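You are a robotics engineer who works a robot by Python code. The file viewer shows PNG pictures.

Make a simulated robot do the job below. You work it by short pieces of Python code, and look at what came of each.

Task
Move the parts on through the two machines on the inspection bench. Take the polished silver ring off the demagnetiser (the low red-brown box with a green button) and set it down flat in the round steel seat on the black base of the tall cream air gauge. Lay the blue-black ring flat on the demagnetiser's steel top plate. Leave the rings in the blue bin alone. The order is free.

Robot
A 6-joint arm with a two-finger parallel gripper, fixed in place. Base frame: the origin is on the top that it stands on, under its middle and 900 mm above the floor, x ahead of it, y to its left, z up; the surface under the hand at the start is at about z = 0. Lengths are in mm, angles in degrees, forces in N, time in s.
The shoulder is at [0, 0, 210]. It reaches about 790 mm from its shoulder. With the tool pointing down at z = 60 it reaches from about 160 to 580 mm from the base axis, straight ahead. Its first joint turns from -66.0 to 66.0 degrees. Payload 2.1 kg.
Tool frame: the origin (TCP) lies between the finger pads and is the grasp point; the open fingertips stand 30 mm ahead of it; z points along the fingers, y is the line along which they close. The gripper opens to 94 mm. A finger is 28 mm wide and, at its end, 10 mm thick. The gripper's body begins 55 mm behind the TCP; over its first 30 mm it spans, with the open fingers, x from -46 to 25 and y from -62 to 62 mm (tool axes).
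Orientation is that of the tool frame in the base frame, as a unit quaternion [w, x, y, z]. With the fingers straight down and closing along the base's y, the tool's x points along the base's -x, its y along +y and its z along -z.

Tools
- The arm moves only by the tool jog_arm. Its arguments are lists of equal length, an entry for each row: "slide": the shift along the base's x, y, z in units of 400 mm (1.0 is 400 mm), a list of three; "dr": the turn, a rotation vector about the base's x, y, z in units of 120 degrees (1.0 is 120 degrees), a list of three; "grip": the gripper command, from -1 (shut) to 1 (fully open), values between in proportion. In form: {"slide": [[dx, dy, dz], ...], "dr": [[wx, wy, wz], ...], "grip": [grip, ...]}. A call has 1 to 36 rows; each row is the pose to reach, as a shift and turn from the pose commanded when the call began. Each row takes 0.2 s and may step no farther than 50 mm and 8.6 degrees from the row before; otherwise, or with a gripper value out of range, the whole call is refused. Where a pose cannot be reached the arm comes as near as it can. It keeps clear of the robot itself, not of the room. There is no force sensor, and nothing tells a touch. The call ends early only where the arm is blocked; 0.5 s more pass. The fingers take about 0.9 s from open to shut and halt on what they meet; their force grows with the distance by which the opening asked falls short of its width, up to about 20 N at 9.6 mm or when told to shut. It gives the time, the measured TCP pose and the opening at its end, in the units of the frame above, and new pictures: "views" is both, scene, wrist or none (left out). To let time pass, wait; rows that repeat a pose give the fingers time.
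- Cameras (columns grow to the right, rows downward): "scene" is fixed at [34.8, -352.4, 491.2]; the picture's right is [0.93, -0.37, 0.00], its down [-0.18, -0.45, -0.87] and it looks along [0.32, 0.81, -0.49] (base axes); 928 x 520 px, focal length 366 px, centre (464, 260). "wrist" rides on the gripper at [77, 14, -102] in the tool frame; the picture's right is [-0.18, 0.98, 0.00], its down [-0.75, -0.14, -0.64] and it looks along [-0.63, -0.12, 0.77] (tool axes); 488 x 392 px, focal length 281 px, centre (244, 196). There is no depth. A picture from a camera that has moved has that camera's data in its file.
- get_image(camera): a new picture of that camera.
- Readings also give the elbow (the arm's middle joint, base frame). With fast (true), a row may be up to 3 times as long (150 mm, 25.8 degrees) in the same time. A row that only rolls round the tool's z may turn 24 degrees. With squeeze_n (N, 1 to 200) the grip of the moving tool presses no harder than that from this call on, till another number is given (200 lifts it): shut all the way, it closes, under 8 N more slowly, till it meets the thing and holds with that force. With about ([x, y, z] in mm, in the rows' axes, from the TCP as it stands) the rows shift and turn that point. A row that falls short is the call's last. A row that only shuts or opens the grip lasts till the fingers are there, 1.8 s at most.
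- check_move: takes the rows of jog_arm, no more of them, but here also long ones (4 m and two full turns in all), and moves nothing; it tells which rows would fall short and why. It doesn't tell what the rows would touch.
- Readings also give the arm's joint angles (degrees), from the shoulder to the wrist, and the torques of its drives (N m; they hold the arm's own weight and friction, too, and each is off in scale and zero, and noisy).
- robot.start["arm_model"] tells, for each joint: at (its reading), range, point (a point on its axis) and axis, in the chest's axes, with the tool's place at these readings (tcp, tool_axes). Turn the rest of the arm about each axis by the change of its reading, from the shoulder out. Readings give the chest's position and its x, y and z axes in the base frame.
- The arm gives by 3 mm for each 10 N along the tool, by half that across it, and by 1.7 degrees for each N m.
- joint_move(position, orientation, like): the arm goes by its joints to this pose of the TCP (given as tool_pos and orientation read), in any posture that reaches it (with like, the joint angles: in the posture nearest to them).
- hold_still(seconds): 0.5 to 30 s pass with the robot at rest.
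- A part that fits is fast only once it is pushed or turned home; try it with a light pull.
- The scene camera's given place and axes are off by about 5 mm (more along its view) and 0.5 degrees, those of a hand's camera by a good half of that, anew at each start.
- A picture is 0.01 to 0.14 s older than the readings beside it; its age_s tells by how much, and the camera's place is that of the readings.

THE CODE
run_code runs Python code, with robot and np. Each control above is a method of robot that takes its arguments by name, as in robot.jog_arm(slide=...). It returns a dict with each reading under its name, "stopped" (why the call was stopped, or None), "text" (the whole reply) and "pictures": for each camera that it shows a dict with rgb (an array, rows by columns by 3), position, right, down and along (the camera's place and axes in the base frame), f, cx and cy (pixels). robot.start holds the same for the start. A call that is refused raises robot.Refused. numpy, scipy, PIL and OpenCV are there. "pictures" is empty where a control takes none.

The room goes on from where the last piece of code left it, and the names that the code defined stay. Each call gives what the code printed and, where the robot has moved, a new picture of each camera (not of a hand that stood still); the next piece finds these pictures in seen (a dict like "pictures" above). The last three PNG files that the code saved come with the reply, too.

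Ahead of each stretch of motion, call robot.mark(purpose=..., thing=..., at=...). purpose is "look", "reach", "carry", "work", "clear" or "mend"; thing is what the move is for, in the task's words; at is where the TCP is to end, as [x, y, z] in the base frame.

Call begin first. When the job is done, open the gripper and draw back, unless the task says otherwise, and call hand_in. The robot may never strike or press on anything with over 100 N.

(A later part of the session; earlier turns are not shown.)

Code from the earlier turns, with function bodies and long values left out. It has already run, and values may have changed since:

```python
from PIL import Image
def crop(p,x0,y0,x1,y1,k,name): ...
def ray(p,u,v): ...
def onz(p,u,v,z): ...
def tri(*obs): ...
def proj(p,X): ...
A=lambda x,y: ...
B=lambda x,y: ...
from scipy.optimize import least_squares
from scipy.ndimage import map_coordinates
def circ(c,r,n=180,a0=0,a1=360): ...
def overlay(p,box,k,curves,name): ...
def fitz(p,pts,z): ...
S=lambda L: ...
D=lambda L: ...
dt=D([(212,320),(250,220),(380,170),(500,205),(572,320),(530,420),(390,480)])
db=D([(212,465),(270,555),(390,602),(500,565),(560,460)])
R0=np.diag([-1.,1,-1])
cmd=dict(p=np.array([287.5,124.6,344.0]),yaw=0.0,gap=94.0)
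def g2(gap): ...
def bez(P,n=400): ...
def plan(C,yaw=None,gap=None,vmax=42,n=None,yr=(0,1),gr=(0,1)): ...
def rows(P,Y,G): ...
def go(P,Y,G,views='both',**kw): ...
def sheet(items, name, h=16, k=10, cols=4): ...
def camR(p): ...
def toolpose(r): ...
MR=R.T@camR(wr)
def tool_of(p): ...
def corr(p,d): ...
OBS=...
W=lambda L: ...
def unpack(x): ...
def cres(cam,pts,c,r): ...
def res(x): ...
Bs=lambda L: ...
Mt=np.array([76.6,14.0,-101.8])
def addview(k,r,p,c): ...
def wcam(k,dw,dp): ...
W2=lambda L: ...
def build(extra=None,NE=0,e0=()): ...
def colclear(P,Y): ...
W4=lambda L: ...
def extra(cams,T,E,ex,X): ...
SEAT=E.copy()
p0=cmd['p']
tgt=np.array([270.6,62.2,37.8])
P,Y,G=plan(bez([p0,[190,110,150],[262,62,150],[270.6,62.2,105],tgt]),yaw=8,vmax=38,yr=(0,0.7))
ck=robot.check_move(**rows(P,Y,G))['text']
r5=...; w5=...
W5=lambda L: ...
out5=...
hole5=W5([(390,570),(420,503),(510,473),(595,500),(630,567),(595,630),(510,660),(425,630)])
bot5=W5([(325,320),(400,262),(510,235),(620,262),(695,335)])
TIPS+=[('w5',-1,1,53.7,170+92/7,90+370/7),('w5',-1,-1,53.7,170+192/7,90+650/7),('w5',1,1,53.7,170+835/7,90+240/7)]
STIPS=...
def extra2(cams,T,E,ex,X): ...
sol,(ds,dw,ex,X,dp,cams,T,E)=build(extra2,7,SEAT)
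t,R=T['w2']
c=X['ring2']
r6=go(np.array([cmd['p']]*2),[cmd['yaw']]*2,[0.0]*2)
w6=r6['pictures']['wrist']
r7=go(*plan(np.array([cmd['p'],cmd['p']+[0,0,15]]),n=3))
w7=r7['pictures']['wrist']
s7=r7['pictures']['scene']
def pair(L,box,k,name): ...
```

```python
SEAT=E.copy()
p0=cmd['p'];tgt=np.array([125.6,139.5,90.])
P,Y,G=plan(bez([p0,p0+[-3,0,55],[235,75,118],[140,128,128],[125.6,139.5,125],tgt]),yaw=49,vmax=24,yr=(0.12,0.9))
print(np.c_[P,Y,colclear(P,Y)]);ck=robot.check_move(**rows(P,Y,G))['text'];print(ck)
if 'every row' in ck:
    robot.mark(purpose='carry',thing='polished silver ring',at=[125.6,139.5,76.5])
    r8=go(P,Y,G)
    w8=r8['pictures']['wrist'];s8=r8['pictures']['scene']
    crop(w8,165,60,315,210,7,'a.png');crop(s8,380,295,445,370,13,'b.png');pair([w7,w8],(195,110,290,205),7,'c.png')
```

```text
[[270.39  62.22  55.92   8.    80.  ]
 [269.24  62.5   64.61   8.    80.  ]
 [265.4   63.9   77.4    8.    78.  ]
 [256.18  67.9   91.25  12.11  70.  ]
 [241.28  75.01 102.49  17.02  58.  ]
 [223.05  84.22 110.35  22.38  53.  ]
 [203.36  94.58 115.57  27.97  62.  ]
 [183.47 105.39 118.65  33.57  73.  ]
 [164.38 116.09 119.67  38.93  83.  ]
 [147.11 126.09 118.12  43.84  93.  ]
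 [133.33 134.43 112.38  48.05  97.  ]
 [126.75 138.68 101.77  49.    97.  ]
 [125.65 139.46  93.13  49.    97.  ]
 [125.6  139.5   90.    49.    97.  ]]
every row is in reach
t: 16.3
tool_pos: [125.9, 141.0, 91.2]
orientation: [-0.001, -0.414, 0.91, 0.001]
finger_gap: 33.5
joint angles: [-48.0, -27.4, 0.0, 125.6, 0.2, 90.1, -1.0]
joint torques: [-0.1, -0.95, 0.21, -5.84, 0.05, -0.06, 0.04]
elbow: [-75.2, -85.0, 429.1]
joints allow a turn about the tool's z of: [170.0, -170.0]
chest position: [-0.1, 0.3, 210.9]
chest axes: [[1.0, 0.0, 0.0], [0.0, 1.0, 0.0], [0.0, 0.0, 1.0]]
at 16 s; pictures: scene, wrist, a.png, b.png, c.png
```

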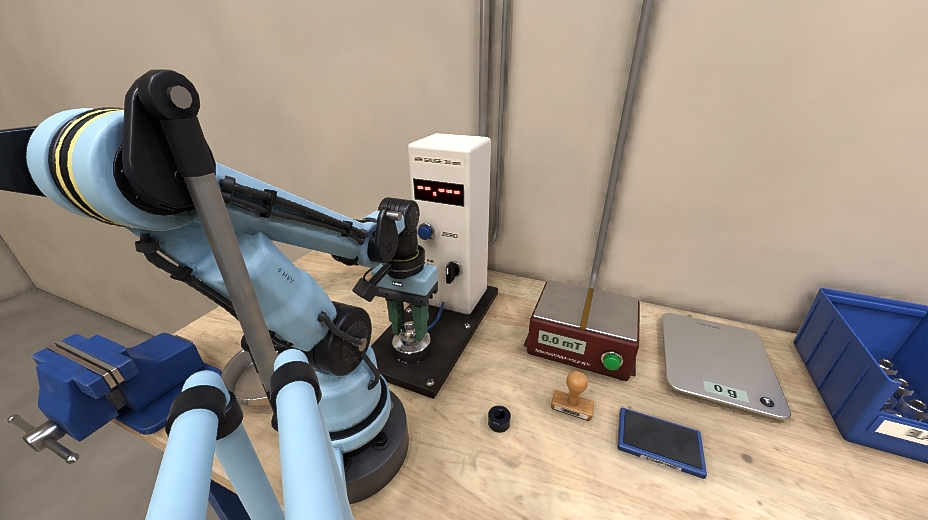

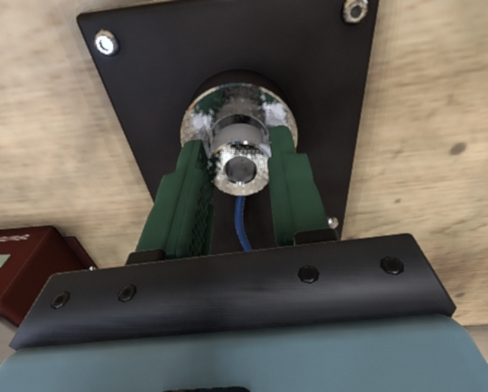

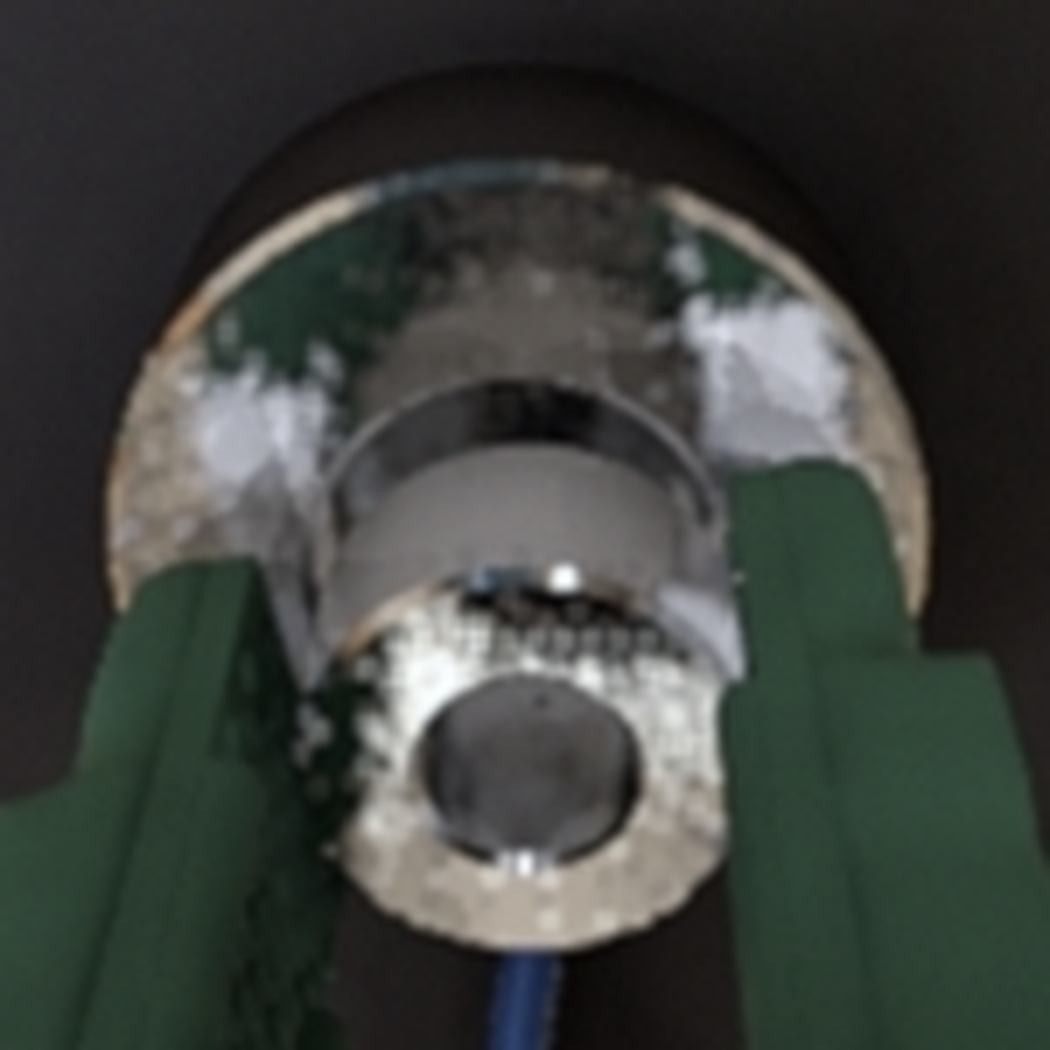

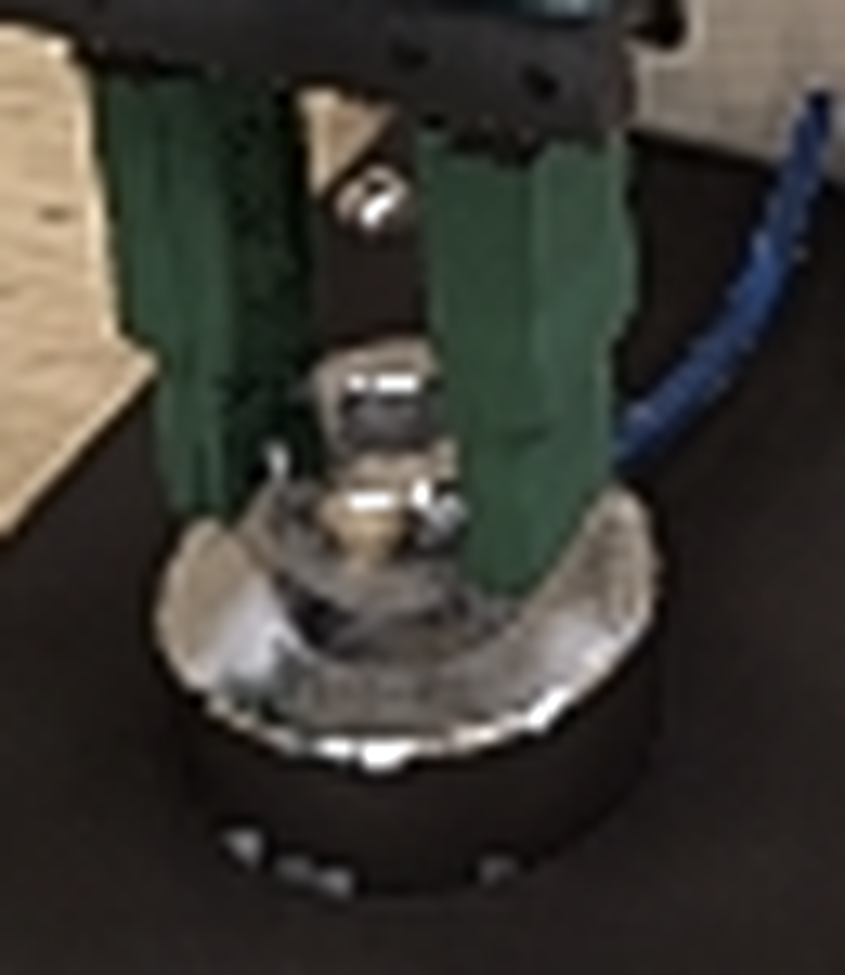

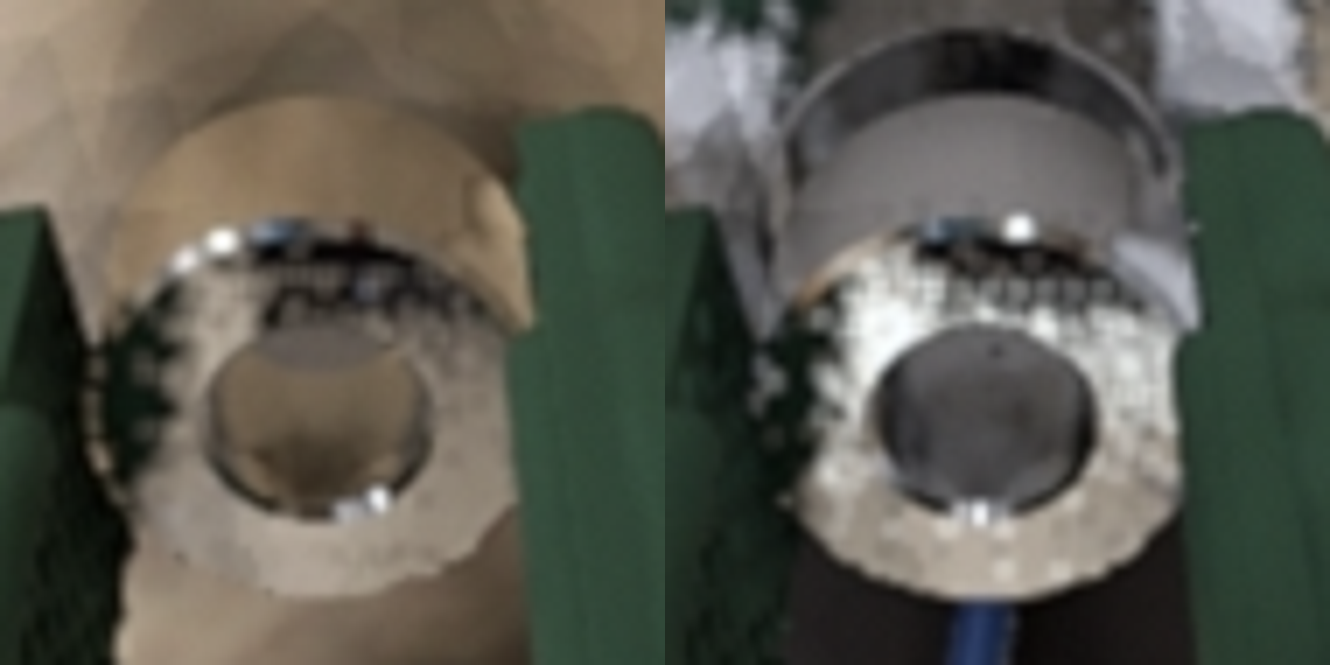

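```python
addview('w8',r8,w8,cmd['p'])
def radial_edges(p,c,r,angs,span=2.0,sign=0):
    # strongest edge across the projected circle, to a fraction of a pixel
    g_=p['rgb'].astype(float);out=[]
    for a in np.radians(angs):
        d=np.array([np.cos(a),np.sin(a),0]);rs=np.linspace(r-span,r+span,81)
        uv=proj(p,c+rs[:,None]*d)
        I=np.array([map_coordinates(g_[...,ch],[uv[:,1]-.5,uv[:,0]-.5],order=3,mode='nearest') for ch in range(3)]).mean(0)
        gr=np.gradient(I);gr=np.abs(gr) if sign==0 else sign*gr
        i=int(np.argmax(gr))
        if 2<i<78: out.append(uv[i])
    return np.array(out)
W8=lambda L:[(165+x/7,60+y/7) for x,y in L]
so8=W8([(116,610),(105,510),(120,420),(160,340),(230,258),(330,192),(490,157),(600,166),(690,192),(790,258),(870,350),(920,450),(934,530),(924,610)])
si8=W8([(325,478),(360,430),(430,388),(520,374),(600,386),(670,425),(715,480)])
sb8=W8([(338,490),(375,435),(440,395),(520,383),(600,397),(665,440),(703,490)])
hole8=W8([(413,768),(445,703),(530,673),(610,700),(645,768),(615,832),(530,866),(445,835)])
out8=W8([(342,650),(400,597),(520,566),(620,580),(700,890),(630,935),(530,951),(430,933),(360,888)])
bot8=W8([(350,530),(420,467),(520,442),(610,458),(670,495)])
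OBS['scrFR']=[('w8',105.5,42.5),('sc',360+282/4,270+448/4)]
STIPS+=[('w8',-1,1,33.5,9,380+510/13,295+602/13)]
def extra3(cams,T,E,ex,X):
    o=extra2(cams,T,E[:7],ex,X);c=E[:3];ro,ri,rb,dep=E[3:7];t,R=T['w8'];q=t+R@E[7:10];k=cams['w8']
    o+=[cres(k,so8,c-[0,0,1],ro)/.3,cres(k,si8,c,ri)/.3,cres(k,sb8,c-[0,0,1],rb)/.5]
    o+=[cres(k,out8,q-[0,0,.8],ex[3])/.3,cres(k,hole8,q,ex[5])/.3,cres(k,bot8,q-[0,0,ex[4]-.8],ex[3])/.3]
    t5,R5=T['w5'];o.append([(E[9]-(R5.T@(X['ring2']-t5))[2])/0.3])
    o.append((proj(cams['sc'],q)-[380+388/13,295+412/13])/0.6)
    return o
sol,(ds,dw,ex,X,dp,cams,T,E)=build(extra3,10,np.r_[SEAT,-2,0,18.5])
print('ds',ds,'dw',dw,'ex',ex,'rms',np.sqrt(np.mean(sol.fun**2)));print(dp);print('seat',E)
t,R=T['w8'];q=t+R@E[7:10];c=E[:3];print('tool',t,'ring top',q,'seat-ring',c-q,'in tool',R.T@(c-q))
cur=[circ(c-[0,0,1],E[3]),circ(c,E[4]),circ(q-[0,0,.8],ex[3]),circ(q,ex[5]),circ(q-[0,0,ex[4]-.8],ex[3]),circ([q[0],q[1],c[2]],E[4])]
overlay(cams['w8'],(175,75,305,205),8,cur,'a.png');overlay(cams['sc']|{'rgb':s8['rgb']},(380,295,445,370),13,cur,'b.png')
```

```text
w8 [125.59 139.59  90.4 ] [125.24 138.36  90.39] [125.9, 141.0, 91.2] [125.6 139.5  90. ]
ds [-1.51  9.32 -9.9   0.02 -0.03  0.39] dw [ 2.8  -3.38 -0.01  0.03 -0.07 -0.12] ex [13.41 29.87  0.68 16.86 20.04  8.48 79.46] rms 0.6632294566181957
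[[-0.38 -0.07 -0.18 -0.03  0.01  0.01]
 [-0.18 -0.25 -0.48  0.02  0.02  0.  ]
 [ 0.41 -0.1   0.07 -0.09 -0.03  0.03]
 [-0.14  0.34  0.41  0.02  0.02  0.  ]
 [ 0.01 -0.51  0.06  0.   -0.01  0.01]
 [-0.09  0.46  0.28 -0.    0.01  0.  ]]
seat [126.52 140.25  45.15  34.19  18.26  16.85  12.79  -1.66   0.26  18.17]
tool [125.5  140.05  90.68] ring top [126.31 141.49  72.5 ] seat-ring [  0.21  -1.24 -27.35] in tool [ 0.74 -1.1  27.35]
at 16 s; pictures: a.png, b.png
```

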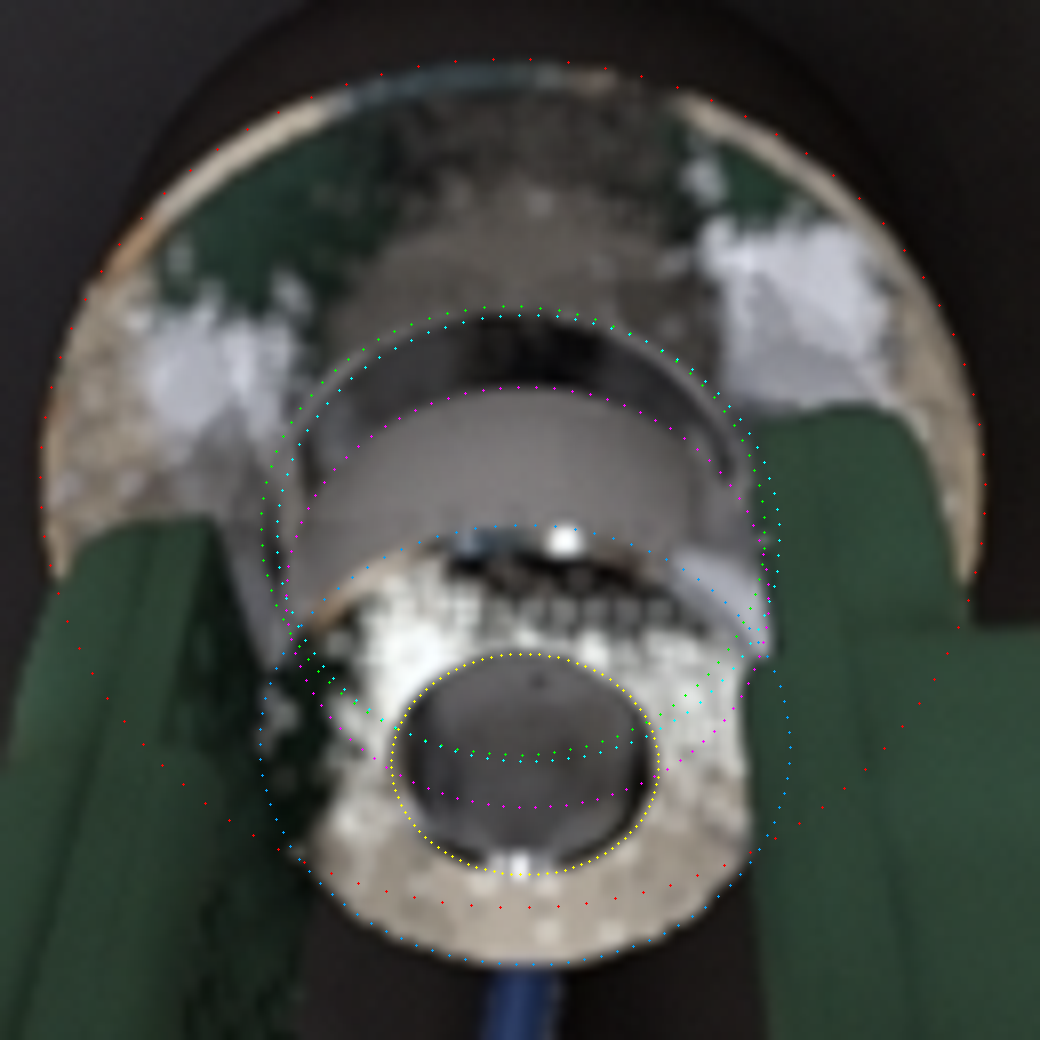

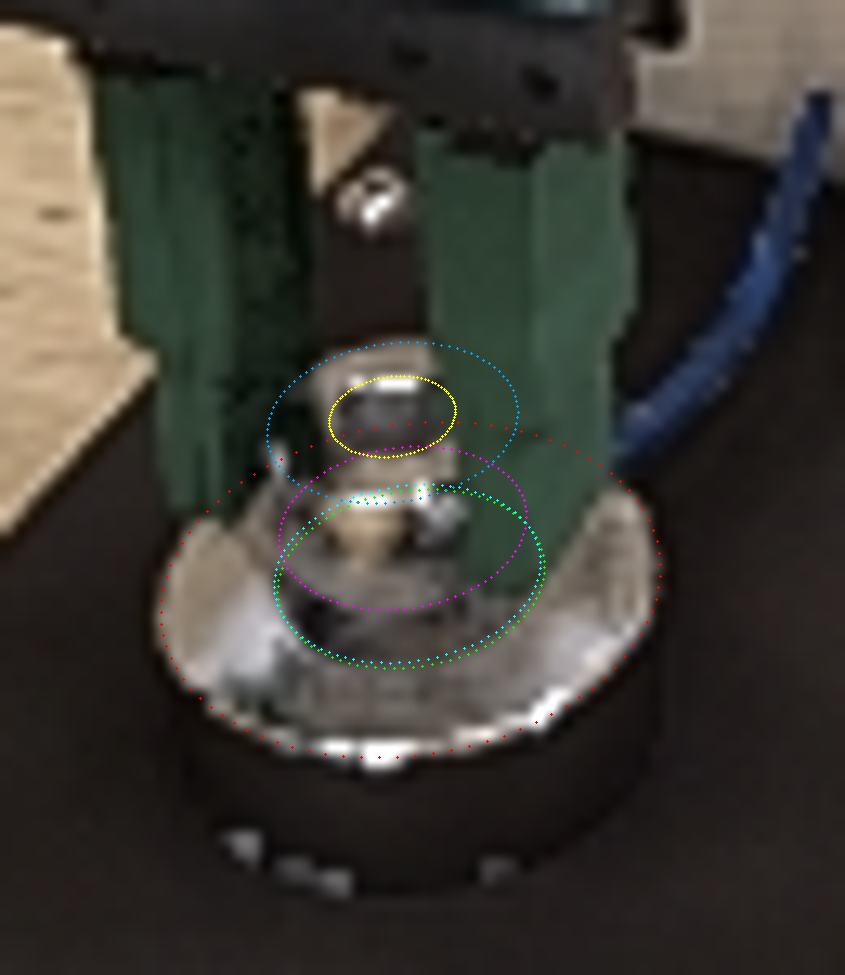

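```python
SEAT=E[:7].copy();RT=E[7:10].copy()
p0=cmd['p'];robot.mark(purpose='carry',thing='polished silver ring',at=[125.8,138.3,75.5])
r9=go(np.array([p0+[0.2,-1.0,-2],p0+[0.2,-1.2,-4.8],p0+[0.2,-1.2,-6.3]]),[49]*3,[0]*3)
w9=r9['pictures']['wrist'];s9=r9['pictures']['scene']
crop(w9,165,60,315,210,7,'a.png');crop(s9,380,295,445,370,13,'b.png')
```

```text
t: 17.2
tool_pos: [125.9, 140.1, 85.1]
orientation: [-0.001, -0.414, 0.91, 0.001]
finger_gap: 33.5
joint angles: [-47.7, -25.5, 0.0, 128.5, 0.2, 90.1, -1.3]
joint torques: [-0.05, -1.1, 0.28, -5.92, 0.03, -0.04, 0.03]
elbow: [-72.6, -81.3, 436.7]
joints allow a turn about the tool's z of: [170.0, -170.0]
chest position: [-0.1, 0.3, 210.9]
chest axes: [[1.0, 0.0, 0.0], [0.0, 1.0, 0.0], [0.0, 0.0, 1.0]]
at 17 s; pictures: scene, wrist, a.png, b.png
```

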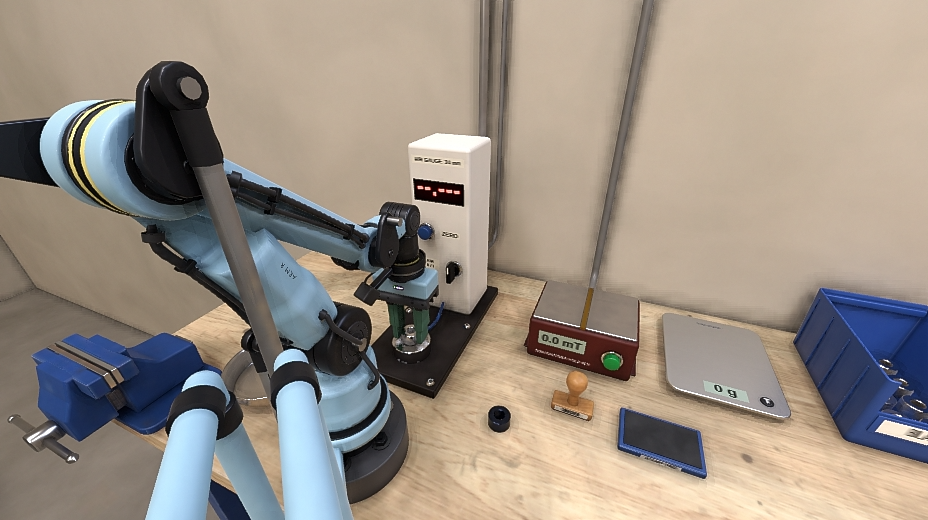

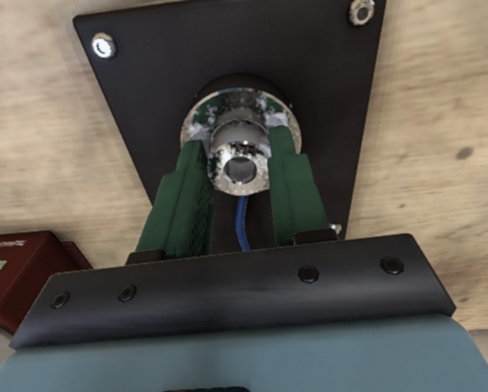

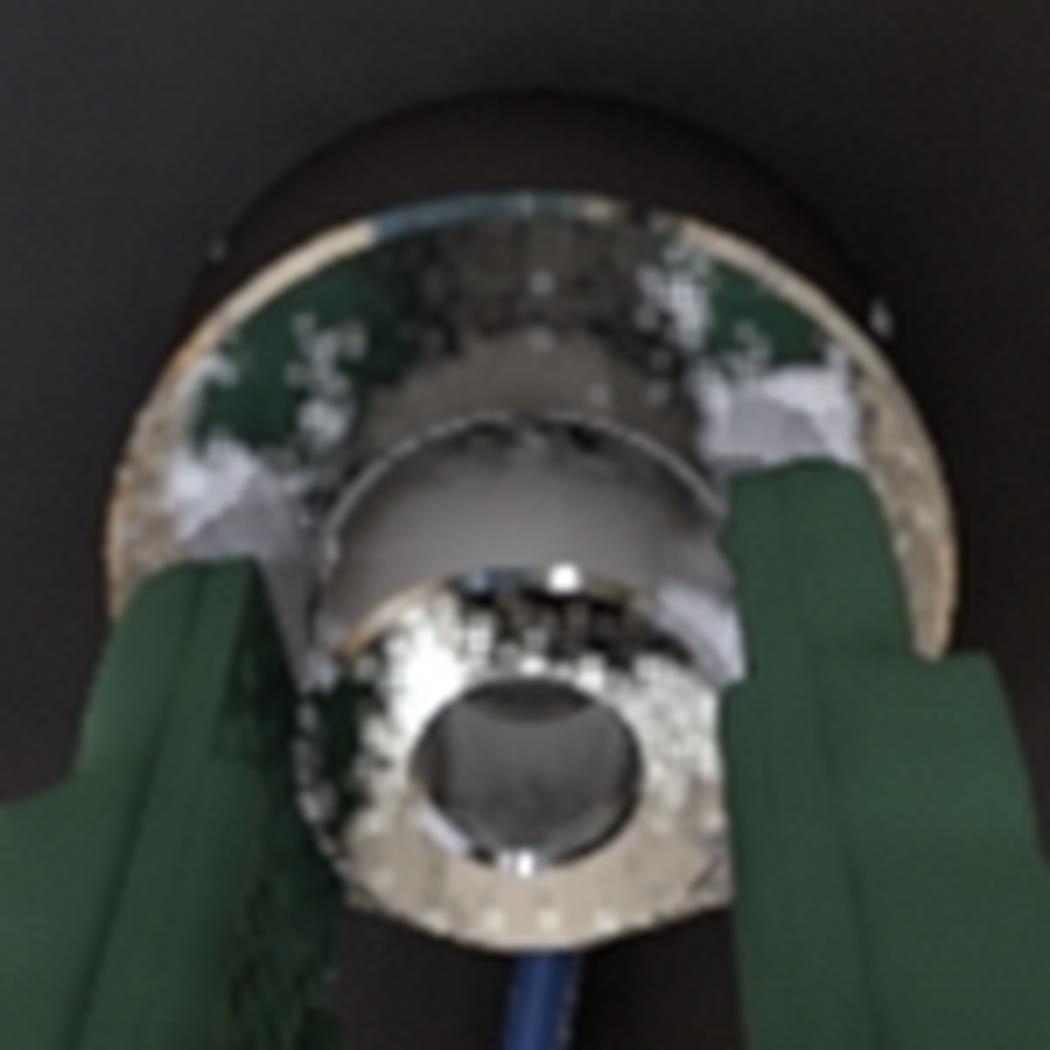

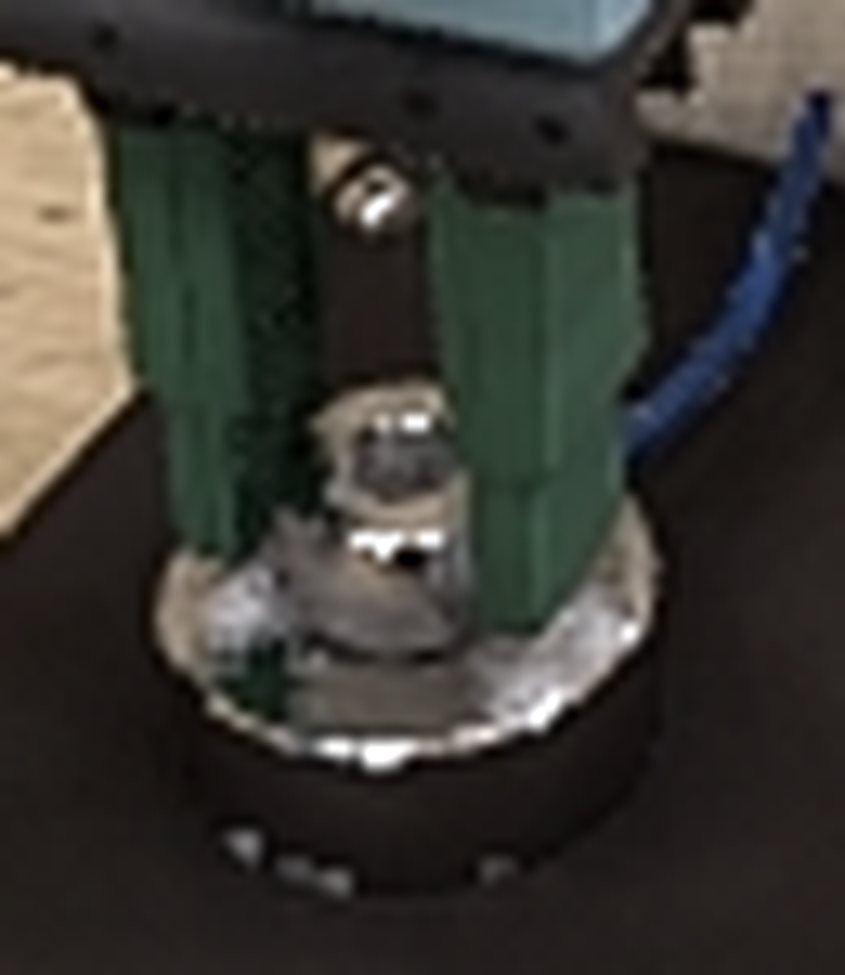

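```python
def toolcam(p):
    # camera in a frame with the tool's place as origin, level, x=-tool x, y=tool y, z up
    q=dict(p);q['position']=R0@Mt;q['right'],q['down'],q['along']=(R0@MR).T;return corr(q,dw)
so9=W8([(110,620),(104,550),(120,460),(165,375),(240,290),(350,222),(510,192),(600,197),(690,220),(790,275),(880,365),(935,460),(959,560),(947,650)])
si9=W8([(322,535),(355,477),(420,430),(520,407),(600,416),(670,452),(718,505)])
def seatfit(p,so,si,z0):
    k=toolcam(p)
    f=lambda c:np.r_[cres(k,so,c-[0,0,1],SEAT[3]),cres(k,si,c,SEAT[4]),(c[2]-z0)*0.5]
    r=least_squares(f,[2,0,z0]);return r.x,np.abs(r.fun).max()
print('ring',R0@RT)
print('w8',seatfit(w8,so8,si8,-45.5));c9,e=seatfit(w9,so9,si9,-39.3);print('w9',c9,e)
q=R0@RT
overlay(toolcam(w9),(175,75,305,205),8,[circ(c9-[0,0,1],SEAT[3]),circ(c9,SEAT[4]),circ(q-[0,0,.8],ex[3]),circ(q,ex[5]),circ(q-[0,0,ex[4]-.8],ex[3])],'a.png')
```

```text
ring [  1.66   0.26 -18.17]
w8 (array([  0.94,  -0.89, -45.53]), np.float64(0.510176755608299))
w9 [  1.4    0.07 -39.53] 0.4019412340188495
at 17 s; pictures: a.png
```

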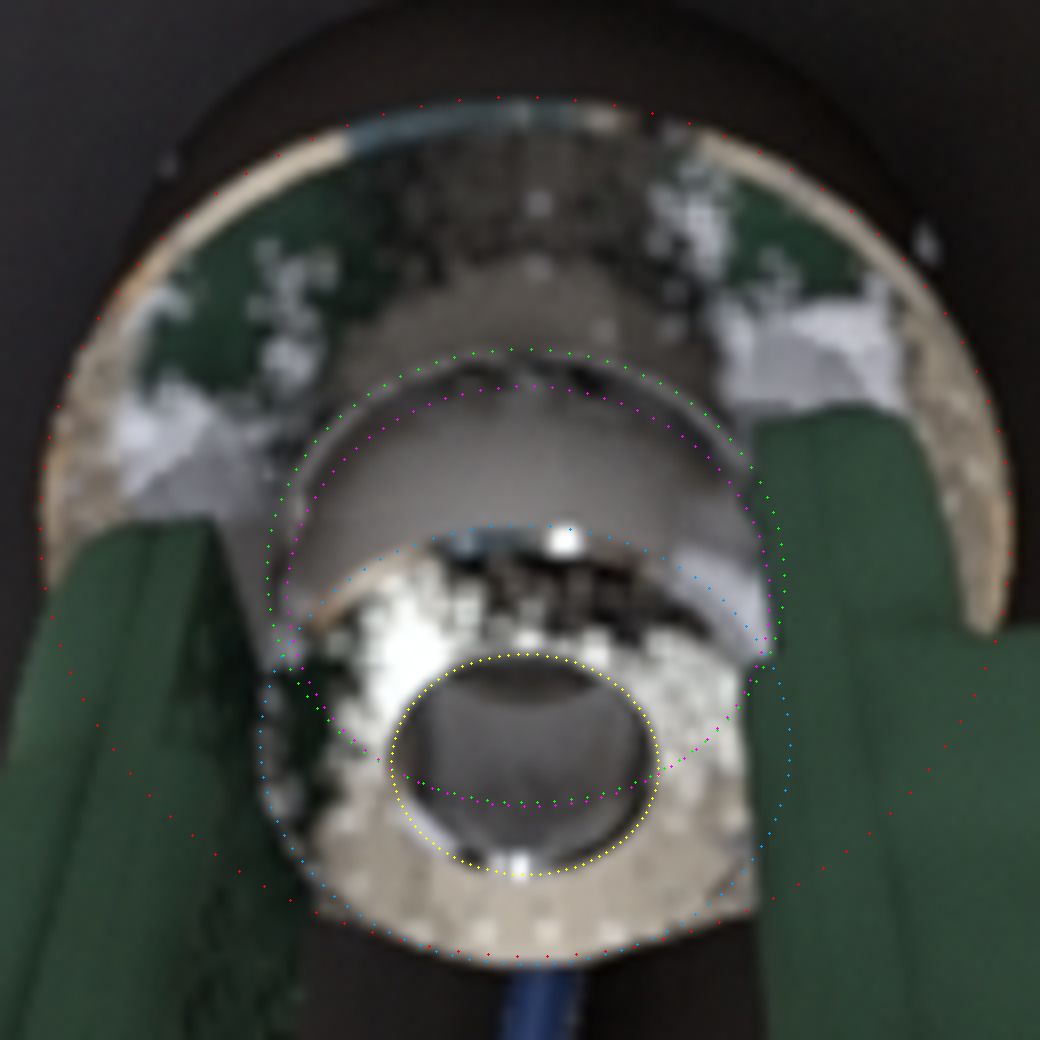

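```python
p0=cmd['p'];robot.mark(purpose='carry',thing='polished silver ring',at=(p0+[0,-.25,-8.7]).round(1).tolist())
r10=go(np.array([p0+[0,-0.25,-z] for z in (1.5,3.5,5.6,7.5,8.7)]),[49]*5,[0]*5)
w10=r10['pictures']['wrist'];s10=r10['pictures']['scene']
crop(w10,165,60,315,210,7,'a.png');crop(s10,380,295,445,370,13,'b.png');pair([w9,w10],(195,110,290,205),7,'c.png')
```

```text
t: 18.5
tool_pos: [124.8, 138.1, 77.0]
orientation: [-0.001, -0.414, 0.91, 0.001]
finger_gap: 33.5
joint angles: [-47.8, -23.3, 0.0, 132.0, 0.2, 90.1, -1.2]
joint torques: [0.17, -1.05, 0.13, -5.55, -0.81, -0.42, 0.1]
elbow: [-63.0, -73.1, 438.1]
joints allow a turn about the tool's z of: [170.0, -170.0]
chest position: [-0.1, 0.3, 210.9]
chest axes: [[1.0, 0.0, 0.0], [0.0, 1.0, 0.0], [0.0, 0.0, 1.0]]
at 19 s; pictures: scene, wrist, a.png, b.png, c.png
```

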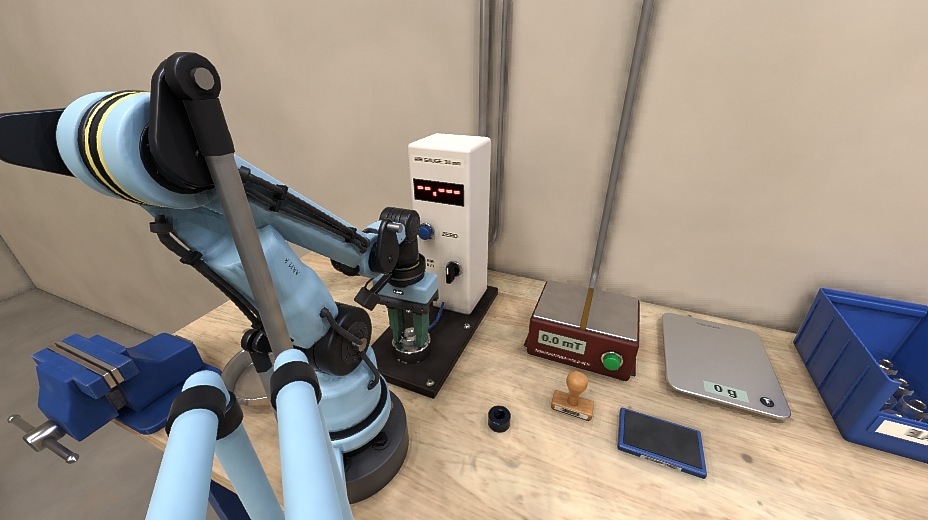

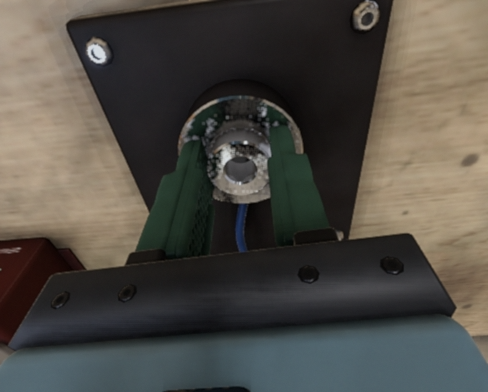

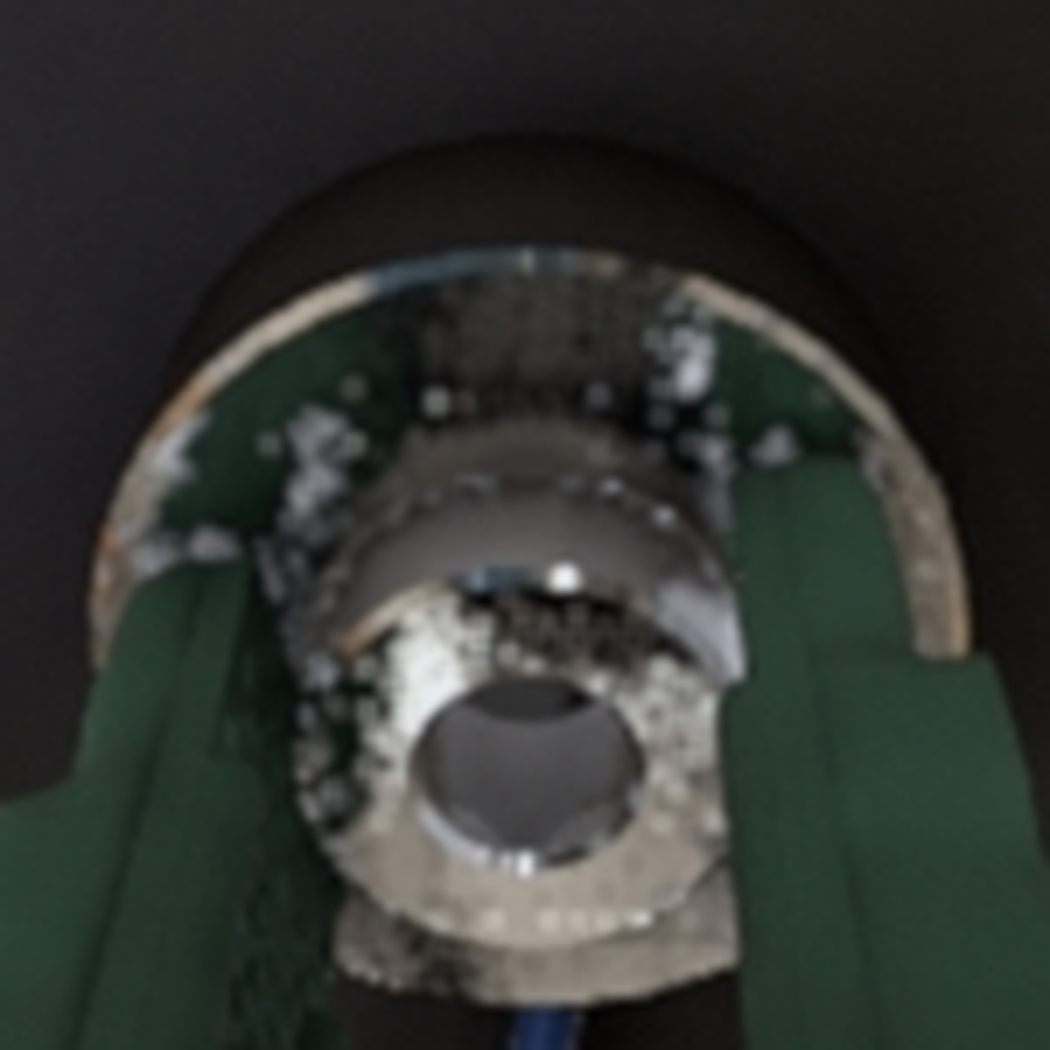

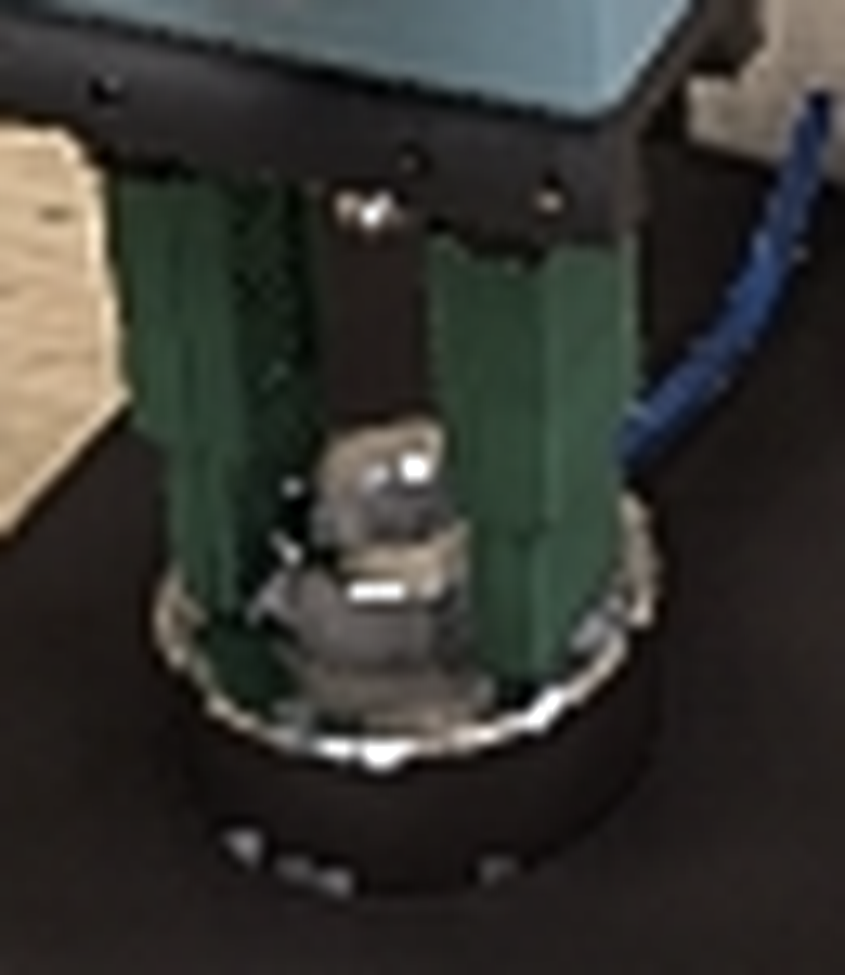

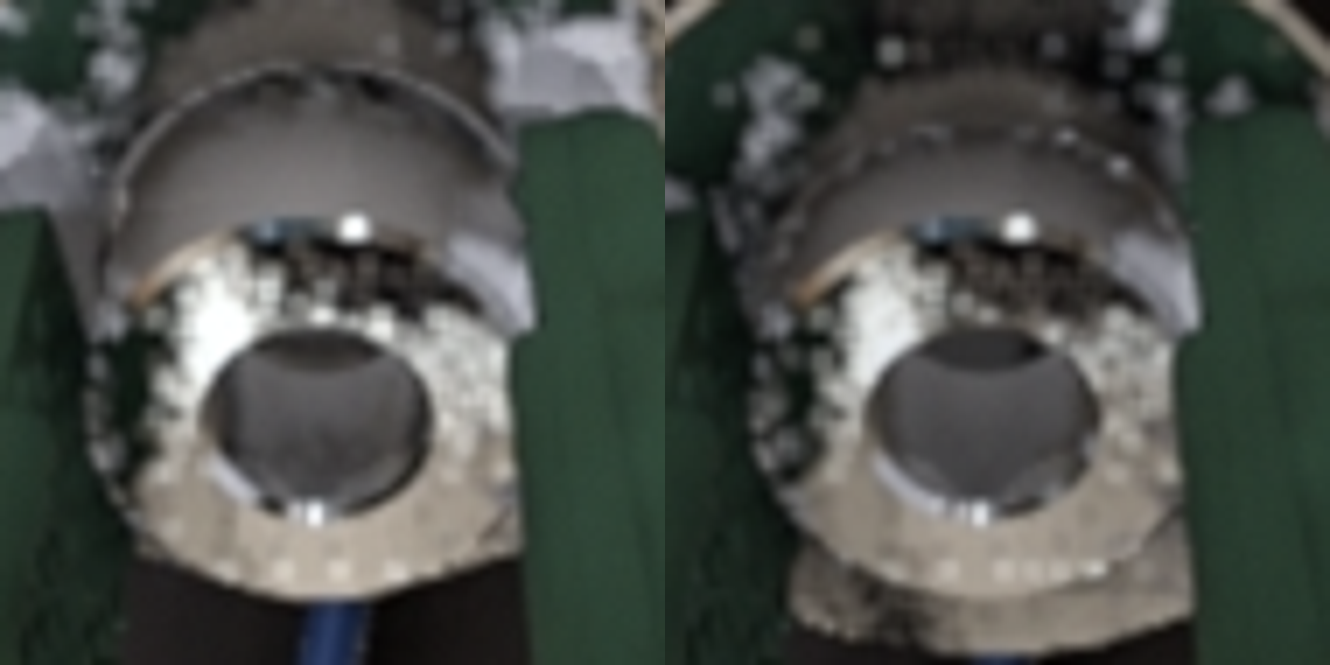

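```python
robot.mark(purpose='clear',thing='polished silver ring',at=cmd['p'].round(1).tolist())
r11=go(np.array([cmd['p']]),[49],[54])
w11=r11['pictures']['wrist'];s11=r11['pictures']['scene']
crop(w11,165,60,315,210,7,'a.png');crop(s11,380,295,445,370,13,'b.png')
```

```text
t: 19.5
tool_pos: [126.2, 136.7, 76.1]
orientation: [-0.001, -0.415, 0.91, 0.0]
finger_gap: 54.5
joint angles: [-47.4, -23.2, 0.0, 132.1, 0.0, 90.1, -1.6]
joint torques: [-0.38, -1.45, 0.15, -5.15, 0.35, -0.24, 0.04]
elbow: [-65.0, -74.2, 441.0]
joints allow a turn about the tool's z of: [170.0, -170.0]
chest position: [-0.1, 0.3, 210.9]
chest axes: [[1.0, 0.0, 0.0], [0.0, 1.0, 0.0], [0.0, 0.0, 1.0]]
at 20 s; pictures: scene, wrist, a.png, b.png
```

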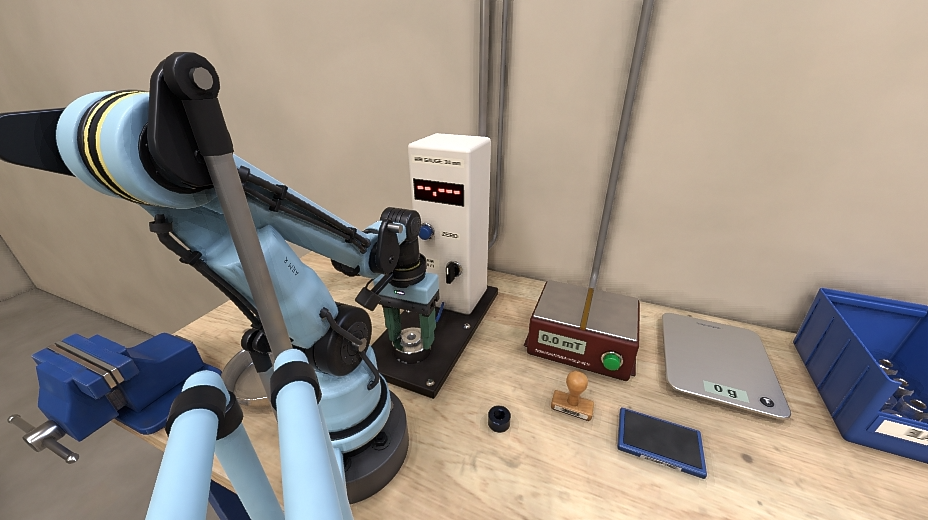

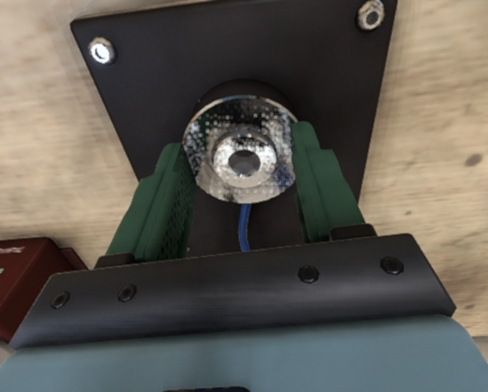

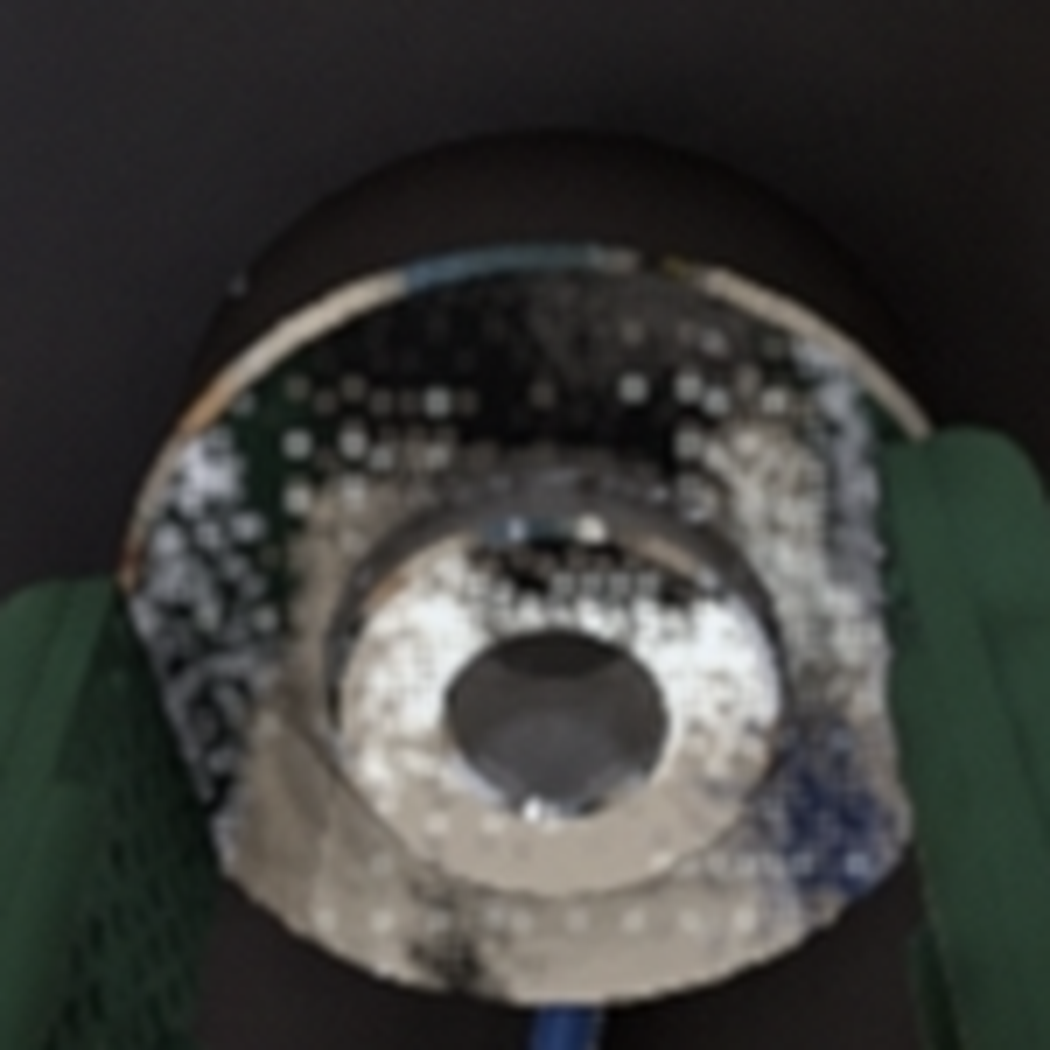

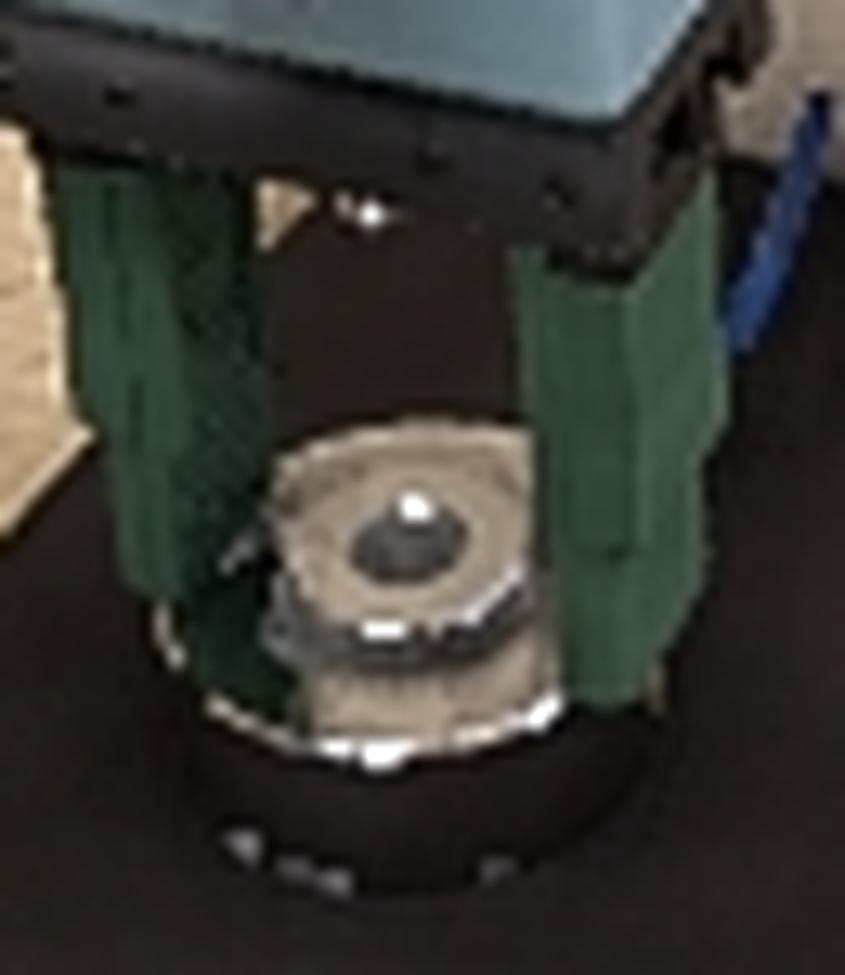

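```python
so11=W8([(118,575),(150,480),(205,390),(290,310),(400,262),(540,241),(630,247),(720,266),(830,325),(920,420),(905,865),(830,925),(700,985),(560,1005),(420,985),(300,930),(228,875)])
hole11=W8([(440,720),(470,660),(555,629),(635,655),(672,720),(640,785),(555,820),(470,785)])
k=toolcam(w11)
f=lambda c:np.r_[cres(k,so11,c-[0,0,1],SEAT[3])]
c11=least_squares(f,[2,2,-31]).x;print('seat',c11)
f=lambda z:cres(k,hole11,np.r_[c11[:2],z],ex[5])
rz=least_squares(f,[-24]);print('ring top above seat',rz.x-c11[2],rz.fun)
csc=cams['sc']
print('scene', onz(csc,380+410/13,295+545/13,SEAT[2]+7), SEAT[:3])
print('dark',fitz(csc,db,0.8),fitz(csc,dt,19.2))
DK=(fitz(csc,db,0.8)[0][:2]+fitz(csc,dt,19.2)[0][:2])/2
c=np.r_[DK,20]
overlay(cams['w5'],(0,0,70,110),8,[circ(c-[0,0,.8],ex[3]),circ(c-[0,0,19.2],ex[3])],'a.png')
overlay(cams['w0'],(70,0,135,30),12,[circ(c-[0,0,.8],ex[3]),circ(c-[0,0,19.2],ex[3]),circ(c,ex[5])],'b.png')
p0=cmd['p'];tgt=np.array([DK[0]+0.7,DK[1],36.5])
P,Y,G=plan(bez([p0,p0+[0,0,75],[200,110,140],[DK[0],DK[1]+10,150],[tgt[0],tgt[1],110],tgt]),yaw=-6,vmax=40,yr=(0.12,0.85))
print(np.c_[P,Y,G,colclear(P,Y),np.hypot(P[:,0],P[:,1])]);print(robot.check_move(**rows(P,Y,G))['text'])
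```

```text
seat [  2.35   2.14 -31.31]
ring top above seat [6.07] [ 0.32  0.19  0.01  0.06  0.22 -0.14  0.17  0.07]
scene [126.45 138.55  52.15] [126.52 140.25  45.15]
dark (array([211.39, -42.79,  16.6 ]), np.float64(0.28869076311475084)) (array([211.12, -43.27,  16.76]), np.float64(0.6205779809262353))
[[125.91 138.01  79.41  49.    54.    98.   186.81]
 [127.46 137.26  91.62  49.    54.    98.   187.32]
 [133.96 133.1  108.81  49.    54.    97.   188.84]
 [147.48 120.7  124.32  43.1   54.    96.   190.57]
 [163.72  99.59 133.29  36.08  54.    93.   191.63]
 [178.77  72.89 136.49  28.39  54.    95.   193.06]
 [191.32  43.32 134.93  20.37  54.   104.   196.16]
 [200.94  13.35 128.37  12.35  54.   127.   201.38]
 [207.42 -13.72 115.3    4.66  54.   155.   207.88]
 [210.71 -32.54  94.84  -2.36  54.   178.   213.21]
 [211.72 -40.56  72.09  -6.    54.   189.   215.58]
 [211.93 -42.68  53.26  -6.    54.   191.   216.18]
 [211.95 -43.01  40.91  -6.    54.   191.   216.27]
 [211.96 -43.03  36.5   -6.    54.   191.   216.28]]
every row is in reach
at 20 s; pictures: scene, wrist, a.png, b.png
```

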